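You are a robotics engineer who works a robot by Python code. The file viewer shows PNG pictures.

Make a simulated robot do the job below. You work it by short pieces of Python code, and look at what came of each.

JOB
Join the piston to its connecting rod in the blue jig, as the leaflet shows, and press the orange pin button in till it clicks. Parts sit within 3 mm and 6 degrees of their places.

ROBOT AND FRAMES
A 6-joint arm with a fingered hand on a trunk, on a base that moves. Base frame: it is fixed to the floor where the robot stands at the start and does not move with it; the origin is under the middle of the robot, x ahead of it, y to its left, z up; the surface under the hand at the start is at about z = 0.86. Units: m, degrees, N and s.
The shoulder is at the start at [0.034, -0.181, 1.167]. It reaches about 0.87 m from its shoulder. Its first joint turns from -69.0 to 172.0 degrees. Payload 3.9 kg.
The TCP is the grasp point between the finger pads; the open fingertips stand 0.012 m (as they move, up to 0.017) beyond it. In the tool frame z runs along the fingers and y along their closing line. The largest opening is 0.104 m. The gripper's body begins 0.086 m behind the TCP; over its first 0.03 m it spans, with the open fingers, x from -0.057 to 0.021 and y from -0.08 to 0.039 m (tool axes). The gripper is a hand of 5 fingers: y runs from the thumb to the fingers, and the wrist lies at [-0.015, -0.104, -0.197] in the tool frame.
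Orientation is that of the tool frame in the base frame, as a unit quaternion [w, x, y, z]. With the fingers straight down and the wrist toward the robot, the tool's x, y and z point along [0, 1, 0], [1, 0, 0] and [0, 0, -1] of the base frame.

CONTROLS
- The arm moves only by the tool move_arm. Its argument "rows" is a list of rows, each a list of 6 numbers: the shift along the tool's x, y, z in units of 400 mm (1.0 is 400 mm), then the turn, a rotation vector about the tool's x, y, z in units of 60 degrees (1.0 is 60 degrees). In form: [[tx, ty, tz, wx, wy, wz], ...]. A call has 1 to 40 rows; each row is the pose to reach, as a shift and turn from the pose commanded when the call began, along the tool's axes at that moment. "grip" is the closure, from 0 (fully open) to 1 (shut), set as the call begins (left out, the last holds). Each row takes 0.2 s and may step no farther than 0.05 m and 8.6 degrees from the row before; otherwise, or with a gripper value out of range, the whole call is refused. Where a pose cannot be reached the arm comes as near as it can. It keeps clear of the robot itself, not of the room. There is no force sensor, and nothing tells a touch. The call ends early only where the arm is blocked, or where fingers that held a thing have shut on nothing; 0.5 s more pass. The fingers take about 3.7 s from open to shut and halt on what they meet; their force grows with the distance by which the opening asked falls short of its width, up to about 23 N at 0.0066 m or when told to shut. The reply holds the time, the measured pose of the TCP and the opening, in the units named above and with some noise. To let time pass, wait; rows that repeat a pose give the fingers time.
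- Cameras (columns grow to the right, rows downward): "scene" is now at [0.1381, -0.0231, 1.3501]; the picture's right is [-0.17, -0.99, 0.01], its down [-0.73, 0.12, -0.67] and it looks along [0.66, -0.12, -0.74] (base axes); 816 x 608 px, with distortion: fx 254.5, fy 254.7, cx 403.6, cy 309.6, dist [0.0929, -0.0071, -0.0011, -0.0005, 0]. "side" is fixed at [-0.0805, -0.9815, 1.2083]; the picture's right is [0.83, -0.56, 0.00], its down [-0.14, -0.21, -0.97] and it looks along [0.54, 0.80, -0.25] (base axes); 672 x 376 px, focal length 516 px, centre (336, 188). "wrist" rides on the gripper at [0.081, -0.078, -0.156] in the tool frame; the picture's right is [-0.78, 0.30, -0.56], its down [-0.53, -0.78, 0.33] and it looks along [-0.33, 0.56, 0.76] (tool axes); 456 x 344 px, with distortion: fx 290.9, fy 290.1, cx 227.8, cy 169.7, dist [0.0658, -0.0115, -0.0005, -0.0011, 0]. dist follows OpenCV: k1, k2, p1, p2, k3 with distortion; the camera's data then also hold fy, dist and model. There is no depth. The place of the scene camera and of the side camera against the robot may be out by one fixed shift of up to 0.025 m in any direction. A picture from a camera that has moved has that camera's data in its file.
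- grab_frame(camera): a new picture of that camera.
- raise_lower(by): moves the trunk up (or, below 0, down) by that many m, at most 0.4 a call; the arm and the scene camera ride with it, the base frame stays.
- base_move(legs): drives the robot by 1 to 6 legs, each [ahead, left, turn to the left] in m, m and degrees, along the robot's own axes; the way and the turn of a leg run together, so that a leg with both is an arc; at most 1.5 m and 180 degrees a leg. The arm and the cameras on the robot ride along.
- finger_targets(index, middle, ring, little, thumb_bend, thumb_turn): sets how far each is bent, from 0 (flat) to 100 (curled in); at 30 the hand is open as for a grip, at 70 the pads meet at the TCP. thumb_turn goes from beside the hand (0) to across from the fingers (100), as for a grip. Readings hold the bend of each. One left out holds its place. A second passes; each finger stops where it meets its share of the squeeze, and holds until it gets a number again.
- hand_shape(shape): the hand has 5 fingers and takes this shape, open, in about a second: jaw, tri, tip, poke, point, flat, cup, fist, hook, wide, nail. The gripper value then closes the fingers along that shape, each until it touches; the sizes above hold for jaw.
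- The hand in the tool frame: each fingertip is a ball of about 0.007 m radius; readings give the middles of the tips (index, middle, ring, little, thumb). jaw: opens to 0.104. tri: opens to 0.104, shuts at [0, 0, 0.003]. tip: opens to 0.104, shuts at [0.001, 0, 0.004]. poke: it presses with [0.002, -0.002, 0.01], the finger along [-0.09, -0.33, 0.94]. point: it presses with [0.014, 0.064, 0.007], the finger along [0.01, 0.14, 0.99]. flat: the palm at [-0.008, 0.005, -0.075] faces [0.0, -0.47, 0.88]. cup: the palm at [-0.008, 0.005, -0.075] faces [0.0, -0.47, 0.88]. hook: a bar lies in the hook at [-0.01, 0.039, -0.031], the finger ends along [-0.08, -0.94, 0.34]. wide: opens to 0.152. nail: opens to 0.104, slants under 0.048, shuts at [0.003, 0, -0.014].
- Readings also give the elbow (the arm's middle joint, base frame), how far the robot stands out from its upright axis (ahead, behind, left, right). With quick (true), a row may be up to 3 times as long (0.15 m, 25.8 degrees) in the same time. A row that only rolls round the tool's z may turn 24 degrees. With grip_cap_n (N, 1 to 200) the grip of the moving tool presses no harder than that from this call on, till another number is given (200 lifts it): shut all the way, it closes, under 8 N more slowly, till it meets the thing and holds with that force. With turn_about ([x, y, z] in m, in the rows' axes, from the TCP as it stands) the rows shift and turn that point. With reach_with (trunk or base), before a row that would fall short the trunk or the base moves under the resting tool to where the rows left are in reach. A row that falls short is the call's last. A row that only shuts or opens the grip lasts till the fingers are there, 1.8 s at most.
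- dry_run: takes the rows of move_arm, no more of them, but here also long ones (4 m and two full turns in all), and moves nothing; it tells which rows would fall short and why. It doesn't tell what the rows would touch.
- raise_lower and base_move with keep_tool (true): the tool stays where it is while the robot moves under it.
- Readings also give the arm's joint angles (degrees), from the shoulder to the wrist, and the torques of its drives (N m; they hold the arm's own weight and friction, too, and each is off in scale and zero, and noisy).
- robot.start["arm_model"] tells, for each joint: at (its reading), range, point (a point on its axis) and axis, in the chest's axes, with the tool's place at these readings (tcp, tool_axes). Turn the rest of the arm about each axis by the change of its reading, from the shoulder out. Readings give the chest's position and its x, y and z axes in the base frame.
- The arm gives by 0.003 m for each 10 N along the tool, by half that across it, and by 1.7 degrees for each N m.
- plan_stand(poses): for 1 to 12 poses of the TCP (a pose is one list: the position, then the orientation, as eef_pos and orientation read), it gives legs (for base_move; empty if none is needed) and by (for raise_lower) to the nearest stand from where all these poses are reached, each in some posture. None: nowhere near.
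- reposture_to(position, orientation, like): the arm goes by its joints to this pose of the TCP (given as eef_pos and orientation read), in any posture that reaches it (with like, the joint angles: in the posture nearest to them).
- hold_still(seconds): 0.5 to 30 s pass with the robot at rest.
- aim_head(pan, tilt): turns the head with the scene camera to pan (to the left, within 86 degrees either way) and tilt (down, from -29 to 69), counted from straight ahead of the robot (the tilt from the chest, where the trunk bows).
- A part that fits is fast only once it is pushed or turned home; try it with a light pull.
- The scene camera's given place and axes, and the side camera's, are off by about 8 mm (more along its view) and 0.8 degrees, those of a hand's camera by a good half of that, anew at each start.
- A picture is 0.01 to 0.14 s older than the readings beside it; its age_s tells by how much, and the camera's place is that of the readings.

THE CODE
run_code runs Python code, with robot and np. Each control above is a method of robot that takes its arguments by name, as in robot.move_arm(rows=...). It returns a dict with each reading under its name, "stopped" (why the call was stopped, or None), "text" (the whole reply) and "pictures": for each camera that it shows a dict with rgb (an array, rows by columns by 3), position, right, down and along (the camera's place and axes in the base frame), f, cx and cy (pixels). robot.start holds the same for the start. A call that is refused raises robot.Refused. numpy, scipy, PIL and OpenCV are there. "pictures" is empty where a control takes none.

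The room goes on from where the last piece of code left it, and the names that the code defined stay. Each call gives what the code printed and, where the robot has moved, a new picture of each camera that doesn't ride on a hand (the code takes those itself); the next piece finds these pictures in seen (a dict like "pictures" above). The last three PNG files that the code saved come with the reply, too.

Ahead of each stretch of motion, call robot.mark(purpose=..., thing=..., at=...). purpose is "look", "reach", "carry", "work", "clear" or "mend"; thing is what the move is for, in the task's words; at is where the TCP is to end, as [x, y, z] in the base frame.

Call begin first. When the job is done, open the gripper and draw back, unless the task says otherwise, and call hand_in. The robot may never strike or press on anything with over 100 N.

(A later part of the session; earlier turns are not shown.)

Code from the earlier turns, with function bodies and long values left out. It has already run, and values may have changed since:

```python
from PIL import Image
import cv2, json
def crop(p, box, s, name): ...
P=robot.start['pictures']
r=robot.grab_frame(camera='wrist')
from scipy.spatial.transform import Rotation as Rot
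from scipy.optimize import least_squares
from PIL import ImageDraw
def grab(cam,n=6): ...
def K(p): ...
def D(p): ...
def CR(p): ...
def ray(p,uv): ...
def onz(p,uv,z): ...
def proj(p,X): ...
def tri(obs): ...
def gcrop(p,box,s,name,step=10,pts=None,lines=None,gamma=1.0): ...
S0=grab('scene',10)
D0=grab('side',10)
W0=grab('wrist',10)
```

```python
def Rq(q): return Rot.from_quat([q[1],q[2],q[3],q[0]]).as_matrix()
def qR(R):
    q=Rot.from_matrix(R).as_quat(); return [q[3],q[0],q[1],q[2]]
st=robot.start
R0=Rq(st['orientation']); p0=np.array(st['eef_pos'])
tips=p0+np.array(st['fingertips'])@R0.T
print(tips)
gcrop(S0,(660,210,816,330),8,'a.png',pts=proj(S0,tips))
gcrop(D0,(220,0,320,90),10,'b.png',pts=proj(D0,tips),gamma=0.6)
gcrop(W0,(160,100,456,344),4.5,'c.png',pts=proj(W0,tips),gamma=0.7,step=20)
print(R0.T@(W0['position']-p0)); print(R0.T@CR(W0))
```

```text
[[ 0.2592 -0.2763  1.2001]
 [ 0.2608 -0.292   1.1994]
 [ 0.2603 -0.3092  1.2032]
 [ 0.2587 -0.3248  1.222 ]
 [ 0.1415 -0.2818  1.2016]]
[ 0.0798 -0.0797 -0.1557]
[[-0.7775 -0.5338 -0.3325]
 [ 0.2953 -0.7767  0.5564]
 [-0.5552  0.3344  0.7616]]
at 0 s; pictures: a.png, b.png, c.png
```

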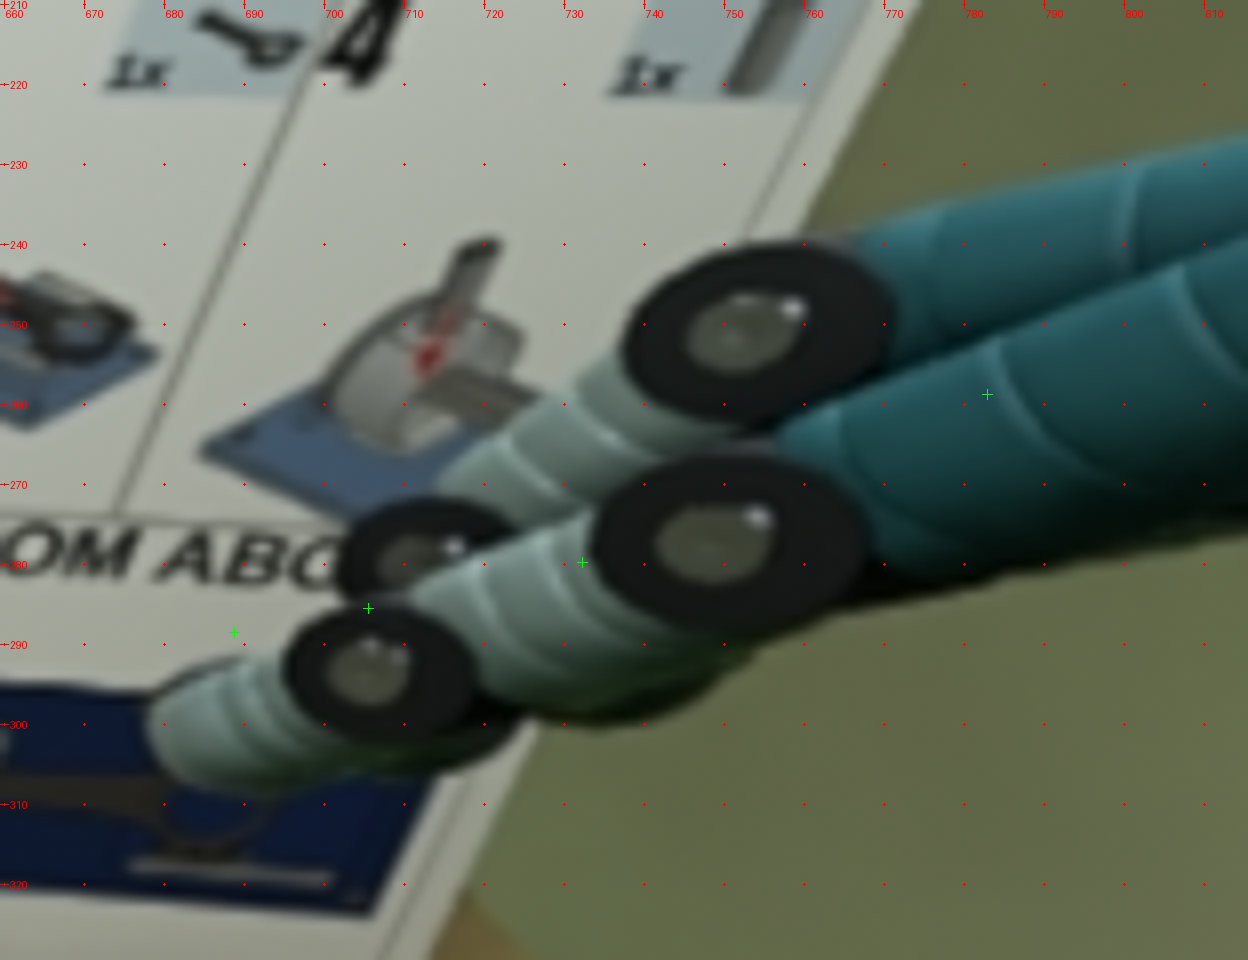

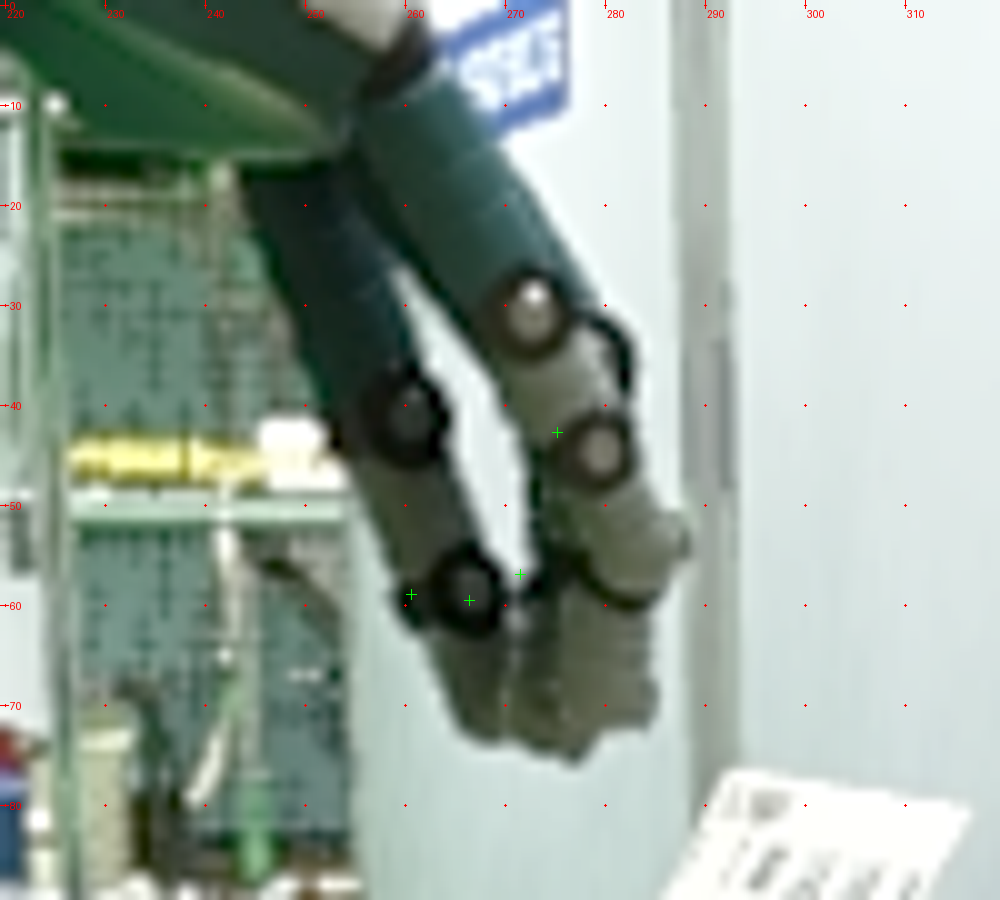

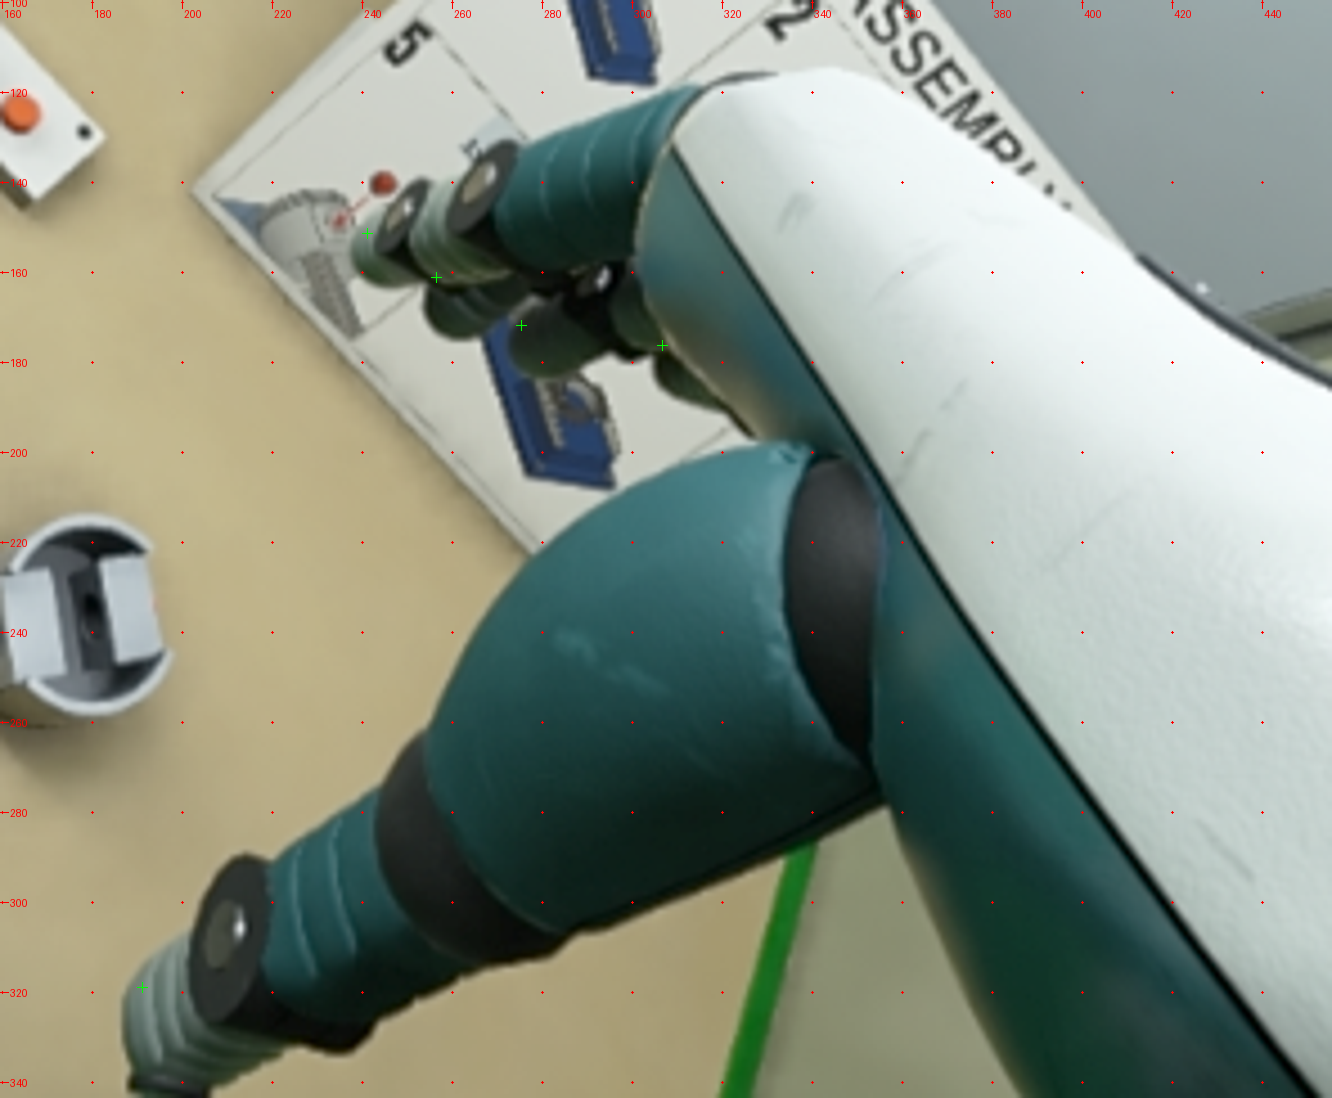

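```python
def cv(box,s): return lambda x,y:(x/s+box[0]-.5,y/s+box[1]-.5)
S0['cam']='scene';D0['cam']='side';W0['cam']='wrist'
PAR={}; PRI={}
def par(n,v,sd=None):
    PAR[n]=v
    if sd is not None: PRI[n]=(v,sd)
for c,(st_,sr) in dict(scene=(0.015,0.8),side=(0.015,0.8),wrist=(0.004,0.5)).items():
    for a in 'xyz':
        par(c+'_t'+a,0.,st_); par(c+'_r'+a,0.,np.radians(sr))
def fix(p,Q=None):
    Q=Q or PAR; c=p['cam']; R=CR(p); u,_,vt=np.linalg.svd(R); R=u@vt
    q=dict(p); q['position']=p['position']+R@np.array([Q[c+'_t'+a] for a in 'xyz'])
    R=R@Rot.from_rotvec([Q[c+'_r'+a] for a in 'xyz']).as_matrix()
    if 'id' in p and p['id']+'_tx' in Q:
        i=p['id']; q['position']=q['position']+np.array([Q[i+'_t'+a] for a in 'xyz'])
        R=R@Rot.from_rotvec([Q[i+'_r'+a] for a in 'xyz']).as_matrix()
    q['right'],q['down'],q['along']=R.T; return q
def Rz(a): return np.array([[np.cos(a),-np.sin(a),0],[np.sin(a),np.cos(a),0],[0,0,1]])
par('z0',0.86,0.01)
# jig frame: origin seat hole, a = along jig to the platform, b = to far side
for n,v in dict(jx=.38,jy=0,jyaw=-1.8,pa0=-.04,pa1=.2,pb=.06,ph=.008,bi=.009,bh=.012,sa0=-.012,sa1=.022,sb=.018,sh=.014,ta0=.09,ta1=.19,tb=.04,th=.035,ra0=.1,ra1=.19,rb=.04,rh=.045,wa0=-.03,wa1=-.024,wb=.025,wh=.03,
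                hx=.45,hy=-.2,hyaw=-1.8,ha=.055,hb=.022,hh=.015,hbi=.006,pina=-.025,pinb=0,pinh=.055,buta=.025,butb=0,buth=.02,
                qx=.29,qy=-.38,qyaw=-.7,qf=.026,qg=.01,qw=.018,qh=.045).items(): par(n,v,None)
def J(Q,a,b,h): return np.array([Q['jx'],Q['jy'],Q['z0']])+Rz(Q['jyaw'])@np.array([a,b,h])
def H(Q,a,b,h): return np.array([Q['hx'],Q['hy'],Q['z0']])+Rz(Q['hyaw'])@np.array([a,b,h])
def PQ(Q,a,b,h): return np.array([Q['qx'],Q['qy'],Q['z0']])+Rz(Q['qyaw'])@np.array([a,b,h])
PT={}
for nm,ia,sb in [('FL',0,1),('NL',0,-1),('FR',1,1),('NR',1,-1)]:
    PT['bolt'+nm]=lambda Q,ia=ia,sb=sb:J(Q,Q['pa%d'%ia]+(1-2*ia)*Q['bi'],sb*(Q['pb']-Q['bi']),Q['bh'])
    PT['plate'+nm]=lambda Q,ia=ia,sb=sb:J(Q,Q['pa%d'%ia],sb*Q['pb'],Q['ph'])
    PT['plateb'+nm]=lambda Q,ia=ia,sb=sb:J(Q,Q['pa%d'%ia],sb*Q['pb'],0)
    PT['seat'+nm]=lambda Q,ia=ia,sb=sb:J(Q,Q['sa%d'%ia],sb*Q['sb'],Q['sh'])
    PT['top'+nm]=lambda Q,ia=ia,sb=sb:J(Q,Q['ta%d'%ia],sb*Q['tb'],Q['th'])
    PT['topb'+nm]=lambda Q,ia=ia,sb=sb:J(Q,Q['ta%d'%ia],sb*Q['tb'],Q['ph'])
    PT['rail'+nm]=lambda Q,ia=ia,sb=sb:J(Q,Q['ra%d'%ia],sb*Q['rb'],Q['rh'])
    PT['wall'+nm]=lambda Q,ia=ia,sb=sb:J(Q,Q['wa%d'%ia],sb*Q['wb'],Q['wh'])
    PT['wallb'+nm]=lambda Q,ia=ia,sb=sb:J(Q,Q['wa%d'%ia],sb*Q['wb'],Q['ph'])
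    PT['hold'+nm]=lambda Q,ia=ia,sb=sb:H(Q,(2*ia-1)*Q['ha'],sb*Q['hb'],Q['hh'])
    PT['holdb'+nm]=lambda Q,ia=ia,sb=sb:H(Q,(2*ia-1)*Q['ha'],sb*Q['hb'],0)
    PT['hbolt'+nm]=lambda Q,ia=ia,sb=sb:H(Q,(2*ia-1)*(Q['ha']-Q['hbi']),sb*(Q['hb']-Q['hbi']),Q['hh']+.0015)
PT['hole']=lambda Q:J(Q,0,0,Q['sh'])
PT['pin']=lambda Q:H(Q,Q['pina'],Q['pinb'],Q['pinh'])
PT['but']=lambda Q:H(Q,Q['buta'],Q['butb'],Q['buth'])
for sa,na in [(1,'B'),(-1,'O')]:
    for sb,nb in [(1,'L'),(-1,'R')]:
        PT['qo'+na+nb]=lambda Q,sa=sa,sb=sb:PQ(Q,sa*Q['qf'],sb*Q['qw'],Q['qh'])
        PT['qi'+na+nb]=lambda Q,sa=sa,sb=sb:PQ(Q,sa*Q['qg'],sb*Q['qw'],Q['qh'])
OBS=[]
def add(p,box,s,d,sd=0.4):
    f=cv(box,s)
    for k,xy in d.items(): OBS.append((p,k,np.array(f(*xy)),sd))
add(S0,(340,310),9,dict(boltFL=(221,389),boltNL=(118,777),boltNR=(1331,923),plateFL=(188,356),plateNL=(57,826),plateNR=(1389,996),plateFR=(1322,474),seatFL=(327,497),seatFR=(490,515),seatNR=(469,662),seatNL=(298,646),hole=(373,579),pin=(1034,91),but=(1245,196),hboltFL=(922,116),hboltFR=(1325,153),holdFL=(892,95),holdFR=(1354,134),holdNR=(1377,291),holdNL=(887,244),holdbNL=(885,277),holdbNR=(1364,324),
   railFL=(839,396),railFR=(1265,440),railNL=(826,741),railNR=(1306,802),topNL=(783,770),topbNL=(777,825),topbNR=(1284,889),wallNL=(170,630),wallNR=(212,633),wallbNR=(233,685),wallbNL=(188,682)))
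add(D0,(240,195),9,dict(boltNL=(108,181),boltFL=(501,146),boltNR=(312,553),boltFR=(795,499),plateNL=(57,190),plateNR=(270,603),plateFR=(864,528),platebNR=(272,645),seatNL=(255,177),seatFL=(411,165),seatFR=(442,213),seatNR=(287,229),hole=(343,190),pin=(1085,177),but=(1183,405),hboltFL=(1136,302),hboltFR=(1324,463),holdNL=(945,318),holdNR=(1143,511),holdFR=(1376,481),holdbNR=(1146,580),holdbFR=(1374,548),holdbNL=(946,382),
   topNR=(335,412),topFR=(752,367),topbNR=(336,542),topbFR=(752,492),wallNR=(214,98),wallFR=(419,82),railFL=(620,180),railFR=(737,312),railNR=(340,357),railNL=(252,213)))
add(W0,(0,15),6.5,dict(boltFL=(74,109),boltNR=(583,1122),boltFR=(871,890),plateFL=(80,65),plateFR=(924,902),plateNR=(578,1188),seatFL=(71,248),seatFR=(206,378),seatNR=(58,441),hole=(43,327),pin=(965,495),but=(1070,712),hboltFL=(908,475),hboltFR=(1160,742),holdFL=(906,446),holdFR=(1193,749),holdNR=(1089,842),holdNL=(783,521),holdbNL=(770,548),holdbNR=(1072,858),
   railFL=(572,532),railFR=(857,820),railNL=(266,700),railNR=(605,1012),topNL=(222,699),topbNL=(216,752)))
add(S0,(540,370),14,dict(qiBL=(428,297),qiBR=(764,523),qiOL=(368,396),qiOR=(703,629),qoOL=(309,511),qoOR=(637,749)))
add(W0,(140,205),14,dict(qiBL=(586,271),qiBR=(643,597),qoBL=(733,255),qoBR=(790,565),qiOL=(433,297),qiOR=(489,623),qoOL=(281,324),qoOR=(328,652)))
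add(D0,(280,250),14,dict(qiOL=(473,252),qiBL=(628,270),qoBL=(800,305),qoBR=(662,455)),0.7)
for i in range(5): PT['tip0_%d'%i]=lambda Q,X=tips[i].copy():X
add(W0,(160,100),4.5,dict(tip0_0=(387,252),tip0_1=(459,304),tip0_2=(545,343),tip0_4=(172,1028)),1.5)
add(S0,(660,210),8,dict(tip0_0=(215,730)),2)
add(D0,(220,0),10,dict(tip0_0=(492,700),tip0_1=(555,715),tip0_2=(612,688),tip0_3=(645,555)),1.2)
EXTRA=[]
def solve(verbose=True,free=None):
    names=list(PAR) if free is None else free
    def res(x):
        Q=dict(PAR); Q.update(zip(names,x)); cams={}; out=[]; pc={}
        for p,k,uv,sd in OBS:
            if id(p) not in cams: cams[id(p)]=fix(p,Q)
            if k not in pc: pc[k]=PT[k](Q)
            out.extend((proj(cams[id(p)],pc[k])[0]-uv)/sd)
        for n,(v,sd) in PRI.items(): out.append((Q[n]-v)/sd)
        for e in EXTRA: out.extend(e(Q))
        return np.array(out)
    s=least_squares(res,[PAR[n] for n in names],loss='soft_l1',f_scale=2,x_scale=0.01)
    PAR.update(zip(names,s.x))
    sd=np.sqrt(np.diag(np.linalg.pinv(s.jac.T@s.jac)))
    if verbose:
        print('; '.join('%s %.1f±%.1f'%(n,v*1000,e*1000) for n,v,e in zip(names,s.x,sd)))
        r=res(s.x)
        print('rms',np.sqrt(np.mean(r[:2*len(OBS)]**2)))
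        for i,(p,k,uv,sg) in enumerate(OBS):
            if np.hypot(*r[2*i:2*i+2])>2.5: print(p['cam'],p.get('id'),k,r[2*i:2*i+2]*sg)
solve()
```

```text
scene_tx -5.0±2.8; scene_rx -0.5±3.8; scene_ty -9.0±2.2; scene_ry -16.7±5.7; scene_tz -12.0±2.2; scene_rz -3.1±4.7; side_tx -7.2±4.1; side_rx 5.2±2.2; side_ty -14.9±2.4; side_ry -8.4±5.4; side_tz 11.4±6.2; side_rz -1.8±3.0; wrist_tx -4.4±1.0; wrist_rx 1.3±4.4; wrist_ty -3.1±1.2; wrist_ry 5.9±3.9; wrist_tz 1.8±1.5; wrist_rz 2.9±4.5; z0 867.3±3.1; jx 398.3±2.5; jy -11.9±2.9; jyaw -1841.0±5.5; pa0 -58.3±0.8; pa1 219.2±1.9; pb 59.9±0.5; ph 11.0±0.6; bi 10.9±0.3; bh 13.8±0.6; sa0 -13.9±0.6; sa1 24.0±0.6; sb 18.3±0.3; sh 21.1±0.7; ta0 94.3±1.1; ta1 199.4±1.9; tb 42.4±0.4; th 39.1±0.8; ra0 102.3±1.1; ra1 196.0±1.8; rb 40.6±0.4; rh 50.1±0.8; wa0 -38.7±0.9; wa1 -29.1±0.9; wb 25.3±0.5; wh 37.6±1.0; hx 483.9±2.7; hy -218.1±2.1; hyaw -1839.6±6.5; ha 61.0±0.5; hb 25.3±0.3; hh 14.6±0.5; hbi 8.1±0.4; pina -29.8±0.7; pinb -3.9±0.8; pinh 55.1±1.0; buta 29.2±0.7; butb -4.7±0.7; buth 22.7±0.9; qx 283.2±1.3; qy -354.5±1.4; qyaw -952.1±8.6; qf 29.5±0.4; qg 9.7±0.3; qw 18.9±0.2; qh 41.4±0.8
rms 0.5746511272437775
at 0 s; pictures: none, as the robot has not moved
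```

```python
def circ(c,u,v,r,n=48,a0=0,a1=2*np.pi):
    t=np.linspace(a0,a1,n); return np.array(c)+r*(np.outer(np.cos(t),u)+np.outer(np.sin(t),v))
ex,ey,ez=np.eye(3)
PM=dict(R=0.036,H=0.049,hp=0.026,rp=0.0085)
def piston_lines():
    R=PM['R'];Hh=PM['H'];f=PAR['qf'];g=PAR['qg'];w=PAR['qw'];h=PAR['qh']
    L=[circ([0,0,0],ex,ey,R),circ([0,0,Hh],ex,ey,R),circ([-f,0,PM['hp']],ey,ez,PM['rp']),circ([g,0,PM['hp']],ey,ez,PM['rp']),circ([f+0.005,0,PM['hp']],ey,ez,PM['rp'])]
    for s in (1,-1): L.append(np.array([[s*f,w,h],[s*g,w,h],[s*g,-w,h],[s*f,-w,h],[s*f,w,h]]))
    return L
def place(L,R,t): return [l@R.T+t for l in L]
def ov(p,box,s,name,L,**k):
    q=fix(p); gcrop(p,box,s,name,lines=[proj(q,l) for l in L],**k)
L=place(piston_lines(),Rz(PAR['qyaw']),PQ(PAR,0,0,0))
ov(S0,(540,370,620,440),10,'a.png',L,gamma=0.7)
ov(D0,(280,250,350,320),10,'b.png',L,gamma=0.8)
ov(W0,(140,205,210,275),10,'c.png',L,gamma=0.7)
def join(names,out):
    ims=[Image.open(n) for n in names]; im=Image.new('RGB',(sum(i.width for i in ims),max(i.height for i in ims))); x=0
    for i in ims: im.paste(i,(x,0)); x+=i.width
    im.save(out)
join(['a.png','b.png','c.png'],'d.png')
gcrop(S0,(230,265,310,325),14,'e.png',gamma=0.6)
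gcrop(D0,(290,165,365,195),16,'f.png',gamma=0.6)
```

```text
at 0 s; pictures: c.png, e.png, f.png
```

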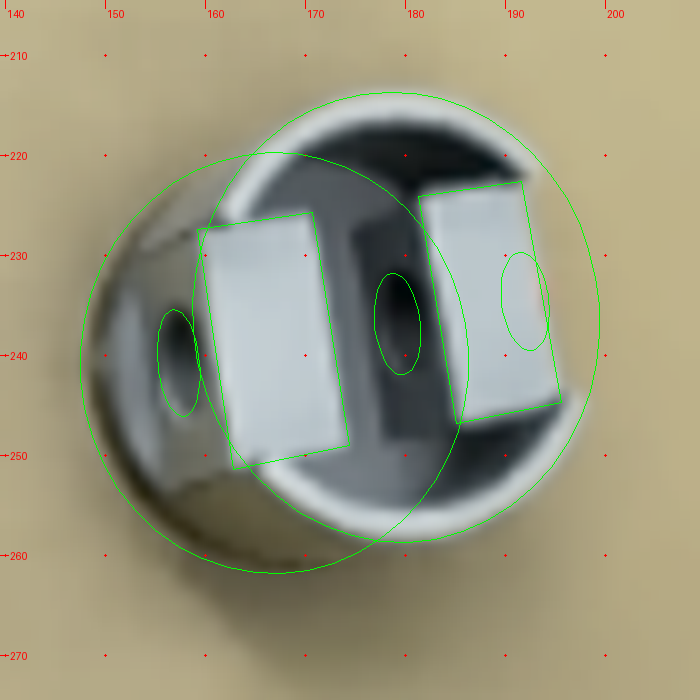

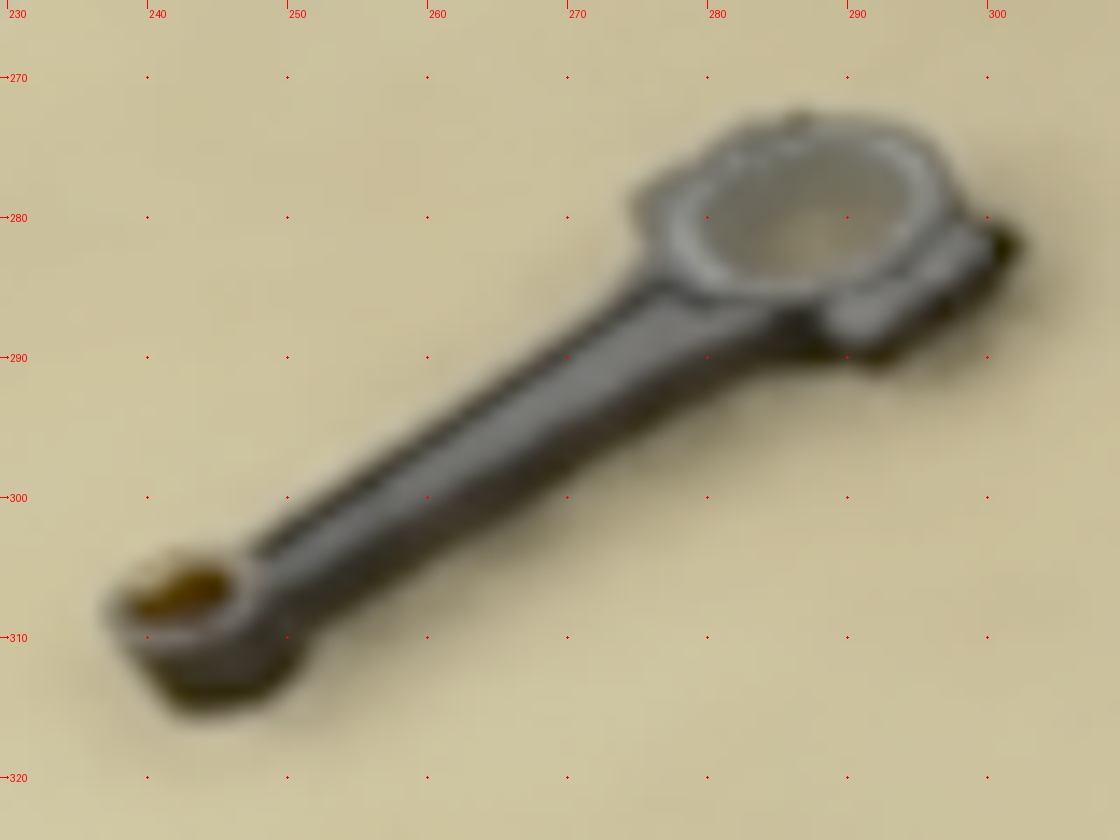

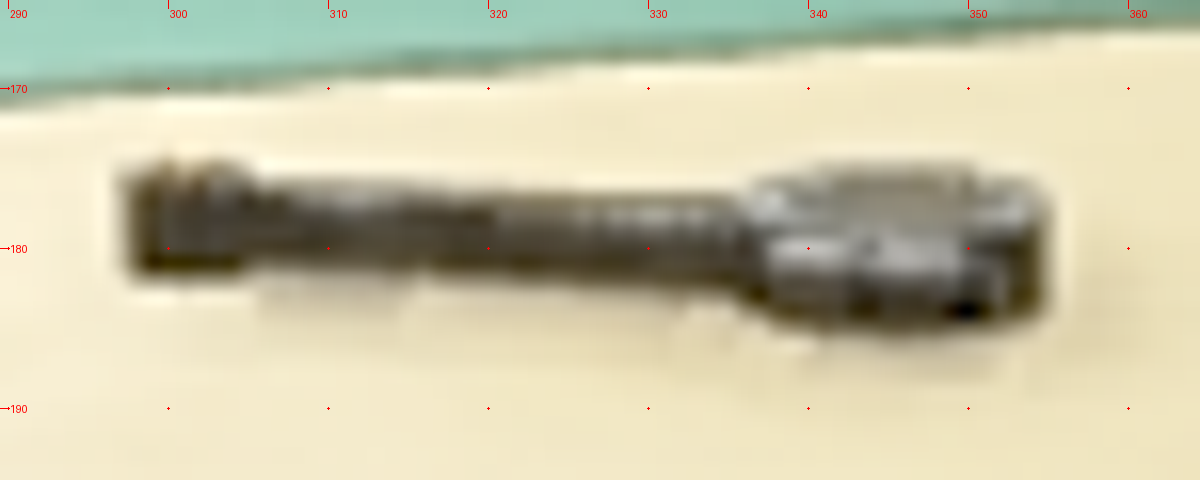

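```python
fS=cv((230,265),14); fD=cv((290,165),16)
print(tri([(fix(S0),fS(182,593)),(fix(D0),fD(187,172))]))
print(tri([(fix(S0),fS(808,215)),(fix(D0),fD(893,200))]))
se=onz(fix(S0),fS(182,593),PAR['z0']+.018); be=onz(fix(S0),fS(808,215),PAR['z0']+.018)
print(se,be,np.linalg.norm(se-be),np.degrees(np.arctan2(*(be-se)[1::-1])))
PM=dict(R=0.035,H=0.049,hp=0.026,rp=0.0085)
L=place(piston_lines(),Rz(PAR['qyaw']),PQ(PAR,0,0,0))
ov(S0,(540,370,620,440),10,'/tmp/a.jpg',L,gamma=0.7)
ov(D0,(280,250,350,320),10,'/tmp/b.jpg',L,gamma=0.8)
join(['/tmp/a.jpg','/tmp/b.jpg'],'d.png')
# rectify the leaflet
f=cv((410,100),4.5)
src=np.float32([f(594,783),f(986,1005),f(858,1222),f(493,959)])
sc=4000; a0=PAR['pa0'];a1=PAR['pa1'];pb=PAR['pb']
dst=np.float32([[0,0],[a1-a0,0],[a1-a0,2*pb],[0,2*pb]])*sc+50
Hm=cv2.getPerspectiveTransform(src,dst)
im=Image.fromarray(cv2.warpPerspective(D0['rgb'],Hm,(1250,600),flags=cv2.INTER_CUBIC)); d=ImageDraw.Draw(im)
for a in range(-50,220,10):
    x=(a/1000-a0)*sc+50; d.line([(x,0),(x,20)],fill='red'); d.text((x,22),str(a),fill='red')
    for b in range(-50,60,10): y=(pb-b/1000)*sc+50; d.ellipse([x-1,y-1,x+1,y+1],fill='lime')
im.save('e.png')
```

```text
(array([0.638 , 0.3091, 0.8855]), [array([-0.0188,  0.0903]), array([ 0.0608, -0.0497])])
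(array([0.73  , 0.2185, 0.8854]), [array([ 0.0403, -0.3028]), array([-0.2096,  0.2125])])
[0.6386 0.3093 0.8853] [0.7288 0.2185 0.8853] 0.12797541479196667 -45.182688063789676
at 0 s; pictures: d.png, e.png
```

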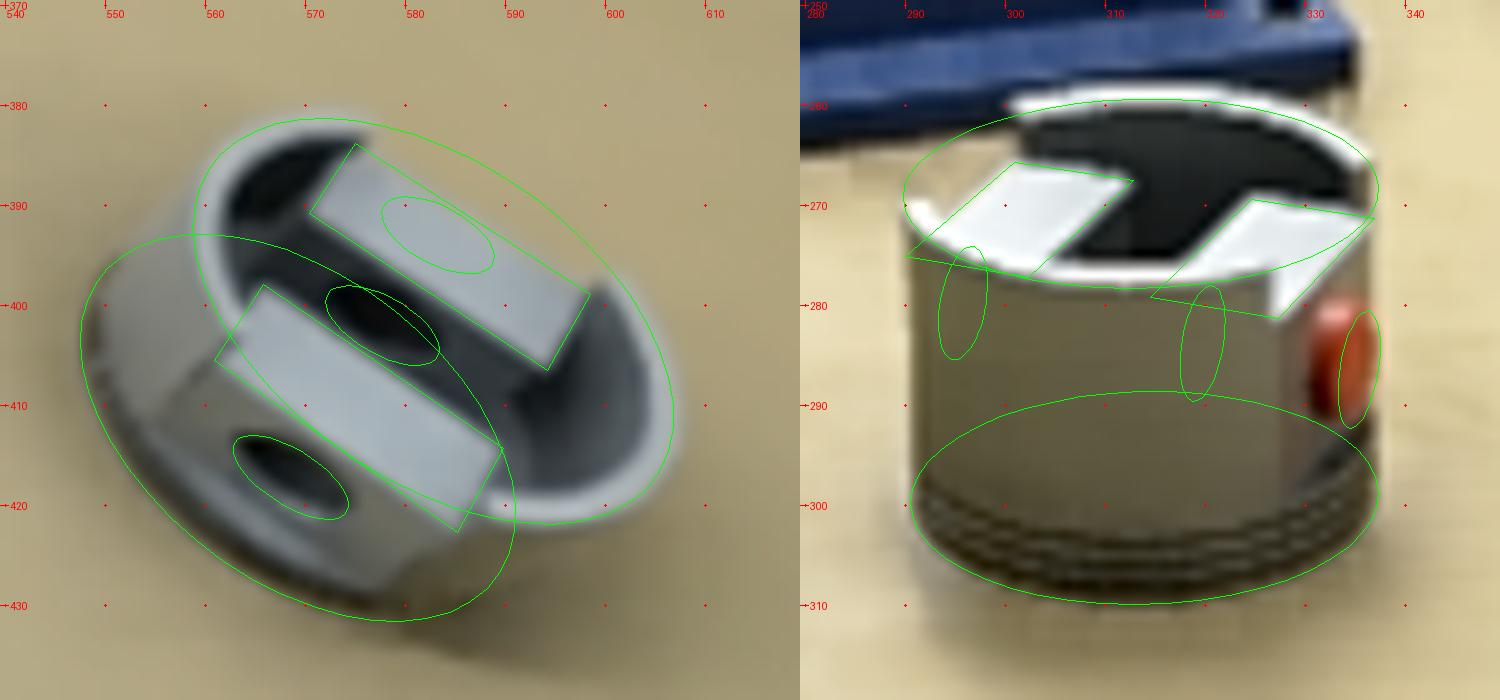

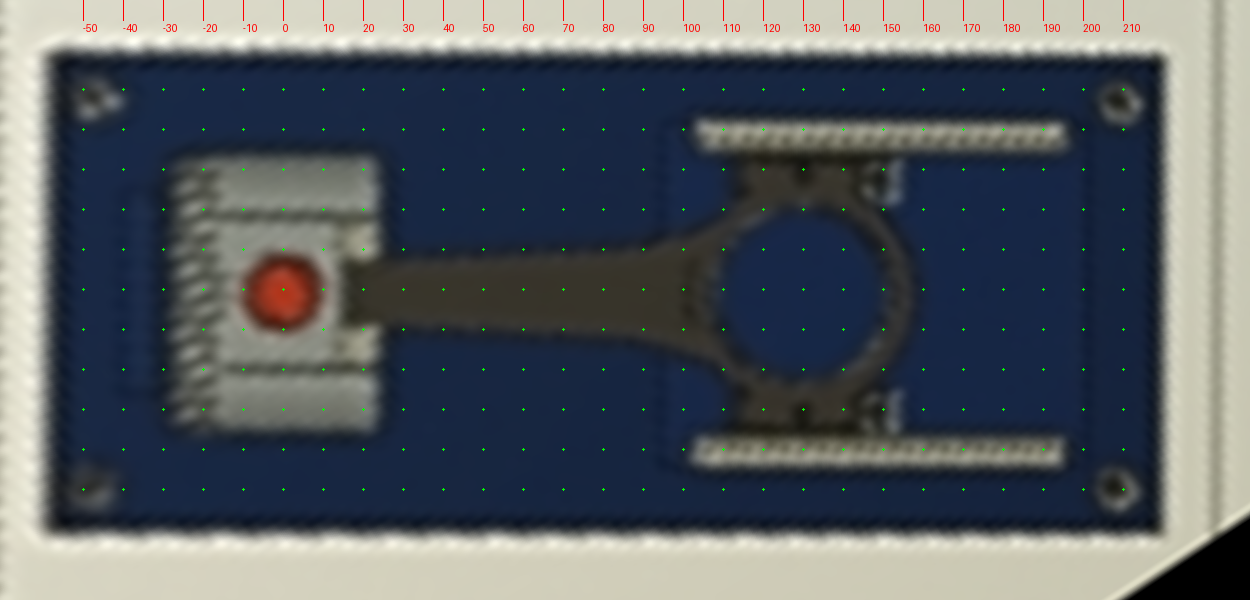

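```python
def Tm(R,t):
    T=np.eye(4); T[:3,:3]=R; T[:3,3]=t; return T
inv=np.linalg.inv
def pose7(T): return [float(v) for v in list(T[:3,3])+qR(T[:3,:3])]
def Rdown(yaw):  # tool y at this yaw (rad), z down
    y=np.array([np.cos(yaw),np.sin(yaw),0]); z=-ez; return np.stack([np.cross(y,z),y,z],1)
def rows_for(T0,Ts):
    out=[]
    for T in Ts:
        d=inv(T0)@T; out.append([float(v) for v in list(d[:3,3]/0.4)+list(np.degrees(Rot.from_matrix(d[:3,:3]).as_rotvec())/60)])
    return out
Tcmd=Tm(Rdown(0),p0)
def Tp0(): return Tm(Rz(PAR['qyaw']),PQ(PAR,0,0,0))
def Tp1():
    Rj=Rz(PAR['jyaw']); return Tm(np.stack([-ez,Rj[:,1],Rj[:,0]],1),J(PAR,-0.027,0,PAR['sh']+PAR['qf']))
def Gp(th,h=0.027):
    th=np.radians(th); z=np.array([np.sin(th),0,-np.cos(th)]); R=np.stack([np.cross(ey,z),ey,z],1)
    return Tm(R,np.array([0,0,h])-R@np.array([-0.002,0,0.004]))
for th in (25,35,45):
    a=Tp0()@Gp(th); b=Tp1()@Gp(th)
    print(th,robot.dry_run(rows=rows_for(Tcmd,[a]))['text']); print(robot.dry_run(rows=rows_for(Tcmd,[b]))['text'])
    print(robot.plan_stand(poses=[pose7(a),pose7(b)])['text'])
u=(be-se)/np.linalg.norm(be-se)
Tr0=Tm(Rdown(np.radians(45)),se+u*0.08-ez*0.006); Tr1=Tm(Rdown(PAR['jyaw']+np.pi/2),J(PAR,.08,0,.052))
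Tn=Tm(Rdown(0),PT['pin'](PAR)); Tb=Tm(Rdown(0),PT['but'](PAR)); Tj=Tm(Rdown(0),J(PAR,0,0,.09))
print('rod',robot.dry_run(rows=rows_for(Tcmd,[Tr0]))['text'])
print(robot.plan_stand(poses=[pose7(Tr0)])['text'])
print(robot.plan_stand(poses=[pose7(t) for t in (Tr0,Tr1,Tn,Tb,Tj)])['text'])
print(robot.plan_stand(poses=[pose7(t) for t in (Tp0()@Gp(35),Tp1()@Gp(35),Tr0,Tr1,Tn,Tb,Tj)])['text'])
for uv in [(56,438),(300,459),(600,507),(810,545),(250,242),(500,262),(507,321),(709,338),(497,276)]: print(uv,onz(fix(S0),uv,PAR['z0']))
print(tri([(fix(S0),(534,190)),(fix(D0),(497,112.5))]))
```

```text
25 would fall short: row 1 (row 1: joint 5 at its end (1 is at the shoulder); short by 0.32 m and 43.0 degrees; no clear posture reaches the last pose from here; it does with the base -0.071 m ahead and -0.071 to the left; with reach_with the robot looks for a place from which the rows are in reach)
fingertips at the last pose, as now bent (base frame): [[0.325, -0.313, 0.895], [0.335, -0.325, 0.901], [0.343, -0.336, 0.912], [0.344, -0.342, 0.936], [0.232, -0.385, 0.899]]
would fall short: row 1 (row 1: joint 5 at its end (1 is at the shoulder); short by 0.418 m and 64.0 degrees; another posture of the arm reaches the last pose; with reach_with the robot looks for a place from which the rows are in reach)
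fingertips at the last pose, as now bent (base frame): [[0.454, -0.023, 0.929], [0.453, -0.029, 0.913], [0.45, -0.04, 0.899], [0.442, -0.062, 0.894], [0.34, 0.005, 0.924]]
legs: [[-0.075, 0.0, 0.0]]
by: 0.1
35 would fall short: row 1 (row 1: joint 5 at its end (1 is at the shoulder); short by 0.32 m and 48.0 degrees; the last pose is in reach with the trunk moved by 0.15 m; with reach_with the robot looks for a place from which the rows are in reach)
fingertips at the last pose, as now bent (base frame): [[0.325, -0.313, 0.894], [0.334, -0.324, 0.903], [0.341, -0.334, 0.916], [0.34, -0.336, 0.94], [0.232, -0.385, 0.898]]
would fall short: row 1 (row 1: joint 5 at its end (1 is at the shoulder); short by 0.411 m and 54.0 degrees; another posture of the arm reaches the last pose; with reach_with the robot looks for a place from which the rows are in reach)
fingertips at the last pose, as now bent (base frame): [[0.454, -0.022, 0.928], [0.453, -0.031, 0.914], [0.449, -0.043, 0.902], [0.441, -0.066, 0.901], [0.34, 0.005, 0.924]]
legs: [[-0.075, 0.0, 0.0]]
by: 0.1
45 would fall short: row 1 (row 1: joint 5 at its end (1 is at the shoulder); short by 0.32 m and 56.0 degrees; the last pose is in reach with the trunk moved by 0.1 m; with reach_with the robot looks for a place from which the rows are in reach)
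fingertips at the last pose, as now bent (base frame): [[0.325, -0.314, 0.893], [0.334, -0.324, 0.904], [0.339, -0.331, 0.919], [0.336, -0.33, 0.943], [0.232, -0.385, 0.898]]
would fall short: row 1 (row 1: joint 5 at its end (1 is at the shoulder); short by 0.375 m and 41.0 degrees; another posture of the arm reaches the last pose; with reach_with the robot looks for a place from which the rows are in reach)
fingertips at the last pose, as now bent (base frame): [[0.454, -0.021, 0.927], [0.452, -0.032, 0.915], [0.448, -0.046, 0.906], [0.44, -0.069, 0.908], [0.34, 0.006, 0.924]]
legs: []
by: 0.1
rod would fall short: row 1 (row 1: joint 2 at its end (1 is at the shoulder); short by 0.628 m and 36.0 degrees; no clear posture reaches the last pose from here; it does with the base 0.0 m ahead and 0.2 to the left and the trunk moved by -0.15; with reach_with the robot looks for a place from which the rows are in reach)
fingertips at the last pose, as now bent (base frame): [[0.73, 0.3, 0.879], [0.743, 0.288, 0.878], [0.755, 0.276, 0.882], [0.764, 0.264, 0.901], [0.652, 0.213, 0.88]]
legs: [[0.075, 0.15, 0.0], [0.0, 0.0, 15.0]]
by: 0.0
legs: [[0.075, 0.3, 0.0], [0.0, 0.0, -15.0]]
by: 0.0
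legs: [[0.075, 0.45, 0.0], [0.0, 0.0, -30.0]]
by: -0.2
(56, 438) [0.3875 0.5254 0.8673]
(300, 459) [0.2766 0.136  0.8673]
(600, 507) [ 0.1513 -0.3142  0.8673]
(810, 545) [ 0.0925 -0.5494  0.8673]
(250, 242) [0.9617 0.37   0.8673]
(500, 262) [ 0.7383 -0.4164  0.8673]
(507, 321) [ 0.5077 -0.3379  0.8673]
(709, 338) [ 0.3988 -0.7396  0.8673]
(497, 276) [ 0.6761 -0.3815  0.8673]
(array([ 0.6436, -0.3706,  1.1255]), [array([ 0.0195, -0.0489]), array([-0.0228,  0.0487])])
at 0 s; pictures: scene, side
```

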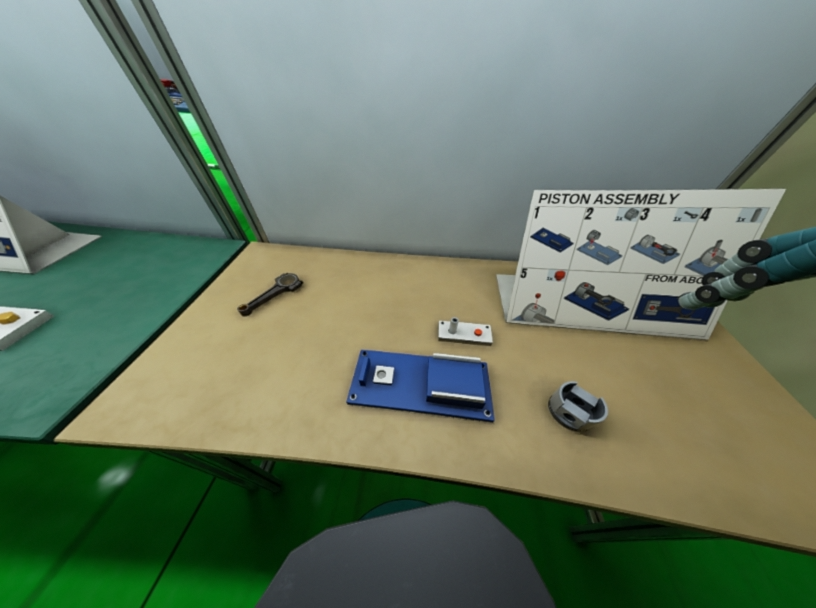

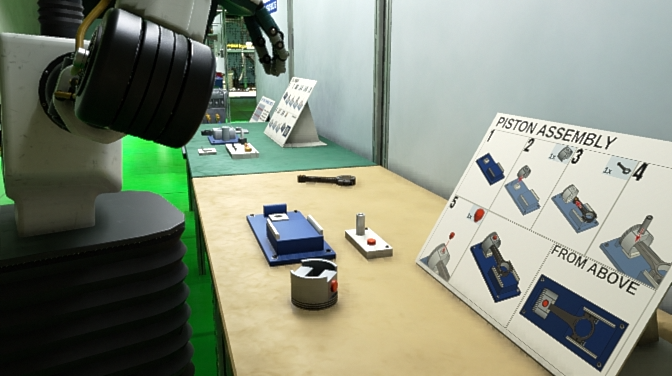

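```python
AM=robot.start['arm_model']; idx=[0,1,3,4,5,6]
AT=np.array(AM['at'])[idx]; RG=np.array(AM['range'])[idx]; AP=np.array(AM['point'])[idx]; AX=np.array(AM['axis'])[idx]; AX/=np.linalg.norm(AX,axis=1)[:,None]
def orth(R):
    u,_,vt=np.linalg.svd(R); return u@vt
TT=Tm(orth(np.array(AM['tool_axes']).T),AM['tcp'])
def chestT(r): return Tm(orth(np.array(r['chest axes']).T),r['chest position'])
C0=chestT(st)
print(C0@TT)
def rodr(a,t):
    Kx=np.array([[0,-a[2],a[1]],[a[2],0,-a[0]],[-a[1],a[0],0]]); return np.eye(3)+np.sin(t)*Kx+(1-np.cos(t))*Kx@Kx
def fk(q,C,full=False):
    T=C.copy(); ps=[];ax=[]
    for i in range(6):
        ps.append(T[:3,:3]@AP[i]+T[:3,3]); ax.append(T[:3,:3]@AX[i])
        R=rodr(AX[i],np.radians(q[i]-AT[i])); T=T@Tm(R,AP[i]-R@AP[i])
    T=T@TT
    return (T,np.array(ps),np.array(ax)) if full else T
def ik(Tg,C,q0,n=40,lim=False):
    q=np.array(q0,float)
    for it in range(n):
        T,ps,ax=fk(q,C,True)
        e=np.r_[Tg[:3,3]-T[:3,3],0.3*cv2.Rodrigues(Tg[:3,:3]@T[:3,:3].T)[0].ravel()]
        if np.linalg.norm(e)<1e-5: break
        Jm=np.r_[np.cross(ax,T[:3,3]-ps).T,0.3*ax.T]
        dq=np.degrees(np.linalg.solve(Jm.T@Jm+1e-5*np.eye(6),Jm.T@e)); m=np.abs(dq).max()
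        q+=dq*min(1,20/m)
        if lim: q=np.clip(q,RG[:,0],RG[:,1])
    return q,np.linalg.norm(e)
def margin(q): return np.minimum(q-RG[:,0],RG[:,1]-q).min()
rng=np.random.default_rng(0)
def allik(Tg,C,n=30,mm=-15):
    out=[]
    for i in range(n):
        q,e=ik(Tg,C,rng.uniform(RG[:,0],RG[:,1]))
        q=(q+180)%360-180
        if e<1e-4 and margin(q)>mm and not any(np.abs(q-o).max()<1 for o in out): out.append(q)
    return out
print(fk(AT,C0,True)[1])
for dz in (0,0.1,0.17):
  C=Tm(np.eye(3),[0,0,dz])@C0
  for nm,T in dict(p25=Tp0()@Gp(25),q25=Tp1()@Gp(25),p45=Tp0()@Gp(45),q45=Tp1()@Gp(45),r1=Tr1,n=Tn,b=Tb,j=Tj).items():
    for q in allik(T,C): print(dz,nm,q.round(0),round(margin(q)),fk(q,C,True)[1][2].round(2))
```

```text
[[-0.0002  1.      0.0003  0.1992]
 [ 1.      0.0002 -0.0032 -0.2787]
 [-0.0032  0.0003 -1.      1.2059]
 [ 0.      0.      0.      1.    ]]
[[ 0.0334 -0.1123  1.1665]
 [ 0.0334 -0.182   1.1665]
 [ 0.0236 -0.5121  1.2027]
 [ 0.0613 -0.4716  1.2879]
 [ 0.0946 -0.2931  1.4033]
 [ 0.1278 -0.2933  1.3594]]
0 q25 [  -7.   13.  132. -136.   54. -133.] 12 [-0.01 -0.26  0.85]
0 q25 [ -7. -35. 145.  20. -83.  22.] -12 [0.   0.01 0.89]
0 q45 [   2.    2.  140. -156.   84. -138.] 4 [ 0.05 -0.2   0.83]
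0 n [  31.   23.  120. -156.  106. -168.] 4 [ 0.19 -0.31  0.9 ]
0 n [-35. 155. 127.  12. -26. 145.] -8 [ 0.25 -0.32  1.38]
0 n [  31.  -12.  122.  -12. -110.   -7.] 5 [ 0.2  -0.11  0.89]
0 b [  22.    5.  126.    5. -106.    3.] 9 [ 0.16 -0.21  0.86]
0 b [-39. 137. 128.  12. -31. 127.] 10 [ 0.22 -0.41  1.32]
0 b [  22.   39.  118. -144.   92. -163.] 9 [ 0.14 -0.39  0.93]
0.1 q25 [ -15.    5.  115. -124.   40. -161.] 11 [-0.05 -0.21  0.95]
0.1 q25 [-16. -22. 132.  33. -62.  19.] 1 [-0.05 -0.06  0.97]
0.1 q45 [ -10.    1.  127. -154.   62. -149.] 10 [-0.02 -0.19  0.94]
0.1 r1 [ -7. -25. 141. 155.  87. 174.] -2 [-0.   -0.04  0.97]
0.1 n [ 18. -10. 117. -10. -92.  -5.] 13 [ 0.13 -0.12  0.96]
0.1 n [  18.   21.  115. -161.   89. -171.] 1 [ 0.13 -0.3   0.97]
0.1 n [-53. 158. 118.  -3. -33. 161.] -11 [ 0.31 -0.3   1.4 ]
0.1 b [ 11.   4. 118.   4. -87.   2.] 26 [ 0.1  -0.21  0.94]
0.1 b [  11.   34.  111. -151.   77. -168.] 4 [ 0.09 -0.37  1.  ]
0.17 q25 [ -16.    1.  101. -109.   35.  175.] -3 [-0.06 -0.19  1.02]
0.17 q25 [-17. -15. 121.  42. -50.  14.] 8 [-0.06 -0.1   1.03]
0.17 p45 [-46.  30. 123. -33. -26.   5.] 20 [-0.17 -0.34  1.13]
0.17 p45 [ -47.   69.  135.  154.   48. -147.] 9 [-0.04 -0.49  1.24]
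0.17 q45 [-14. -32. 124.  11. -62.   7.] -9 [-0.03 -0.01  1.06]
0.17 q45 [ -13.    0.  115. -149.   49. -159.] 13 [-0.04 -0.18  1.01]
0.17 r1 [ -11.  -18.  131.  160.   76. -177.] -5 [-0.03 -0.08  1.03]
0.17 n [ 12.  -9. 110.  -8. -79.  -3.] 14 [ 0.1  -0.13  1.02]
0.17 n [-65. 162. 109.  -9. -36. 170.] -15 [ 0.34 -0.29  1.41]
0.17 n [  12.   18.  108. -164.   77. -174.] -2 [ 0.1  -0.28  1.03]
0.17 b [   7.   29.  103. -155.   67. -173.] -1 [ 0.07 -0.34  1.05]
0.17 b [-70. 151. 105. -19. -36. 168.] -4 [ 0.32 -0.34  1.38]
0.17 b [  7.   4. 109.   3. -74.   1.] 27 [ 0.07 -0.2   1.01]
0.17 j [-10. -38. 129. 157.  73. 156.] -15 [-0.01  0.02  1.08]
at 0 s; pictures: none, as the robot has not moved
```

```python
for z in (0.88,0.92,0.96):
    print(z,[onz(fix(D0),uv,z)[:2].round(3) for uv in [(20,235),(95,228),(160,195),(185,213),(180,232),(120,250),(10,262)]])
    print('   ',[onz(fix(S0),uv,z)[:2].round(3) for uv in [(455,503),(490,510),(530,560),(360,520),(295,550),(553,605),(257,605)]])
T,ps,ax=fk(AT,C0,True)
print(T[:3,:3].T@ax[5], T[:3,:3].T@(ps[4]-T[:3,3]))
def ldist(p,a,q,b):
    n=np.cross(a,b); return abs((q-p)@n)/np.linalg.norm(n)
print([round(ldist(ps[i],ax[i],ps[j],ax[j]),4) for i,j in [(0,1),(1,2),(2,3),(3,4),(4,5),(3,5)]])
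import time
```

```text
0.88 [array([-0.07 ,  0.176]), array([0.06 , 0.142]), array([0.241, 0.331]), array([0.246, 0.144]), array([0.197, 0.021]), array([ 0.077, -0.017]), array([-0.092,  0.026])]
    [array([ 0.179, -0.102]), array([ 0.165, -0.15 ]), array([ 0.113, -0.181]), array([0.182, 0.038]), array([0.169, 0.123]), array([ 0.077, -0.189]), array([0.131, 0.159])]
0.92 [array([-0.071,  0.042]), array([0.044, 0.011]), array([0.204, 0.179]), array([0.208, 0.013]), array([ 0.165, -0.095]), array([ 0.058, -0.129]), array([-0.09, -0.09])]
    [array([ 0.176, -0.095]), array([ 0.163, -0.139]), array([ 0.115, -0.168]), array([0.179, 0.033]), array([0.166, 0.111]), array([ 0.082, -0.175]), array([0.132, 0.144])]
0.96 [array([-0.072, -0.092]), array([ 0.027, -0.119]), array([0.166, 0.026]), array([ 0.17 , -0.117]), array([ 0.133, -0.211]), array([ 0.04, -0.24]), array([-0.089, -0.207])]
    [array([ 0.172, -0.088]), array([ 0.161, -0.128]), array([ 0.117, -0.154]), array([0.175, 0.028]), array([0.163, 0.1  ]), array([ 0.087, -0.161]), array([0.132, 0.13 ])]
[-0.      0.6018  0.7987] [-0.015  -0.1045 -0.1973]
[np.float64(0.0), np.float64(0.3309), np.float64(0.0299), np.float64(0.0001), np.float64(0.0), np.float64(0.0618)]
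at 0 s; pictures: none, as the robot has not moved
```

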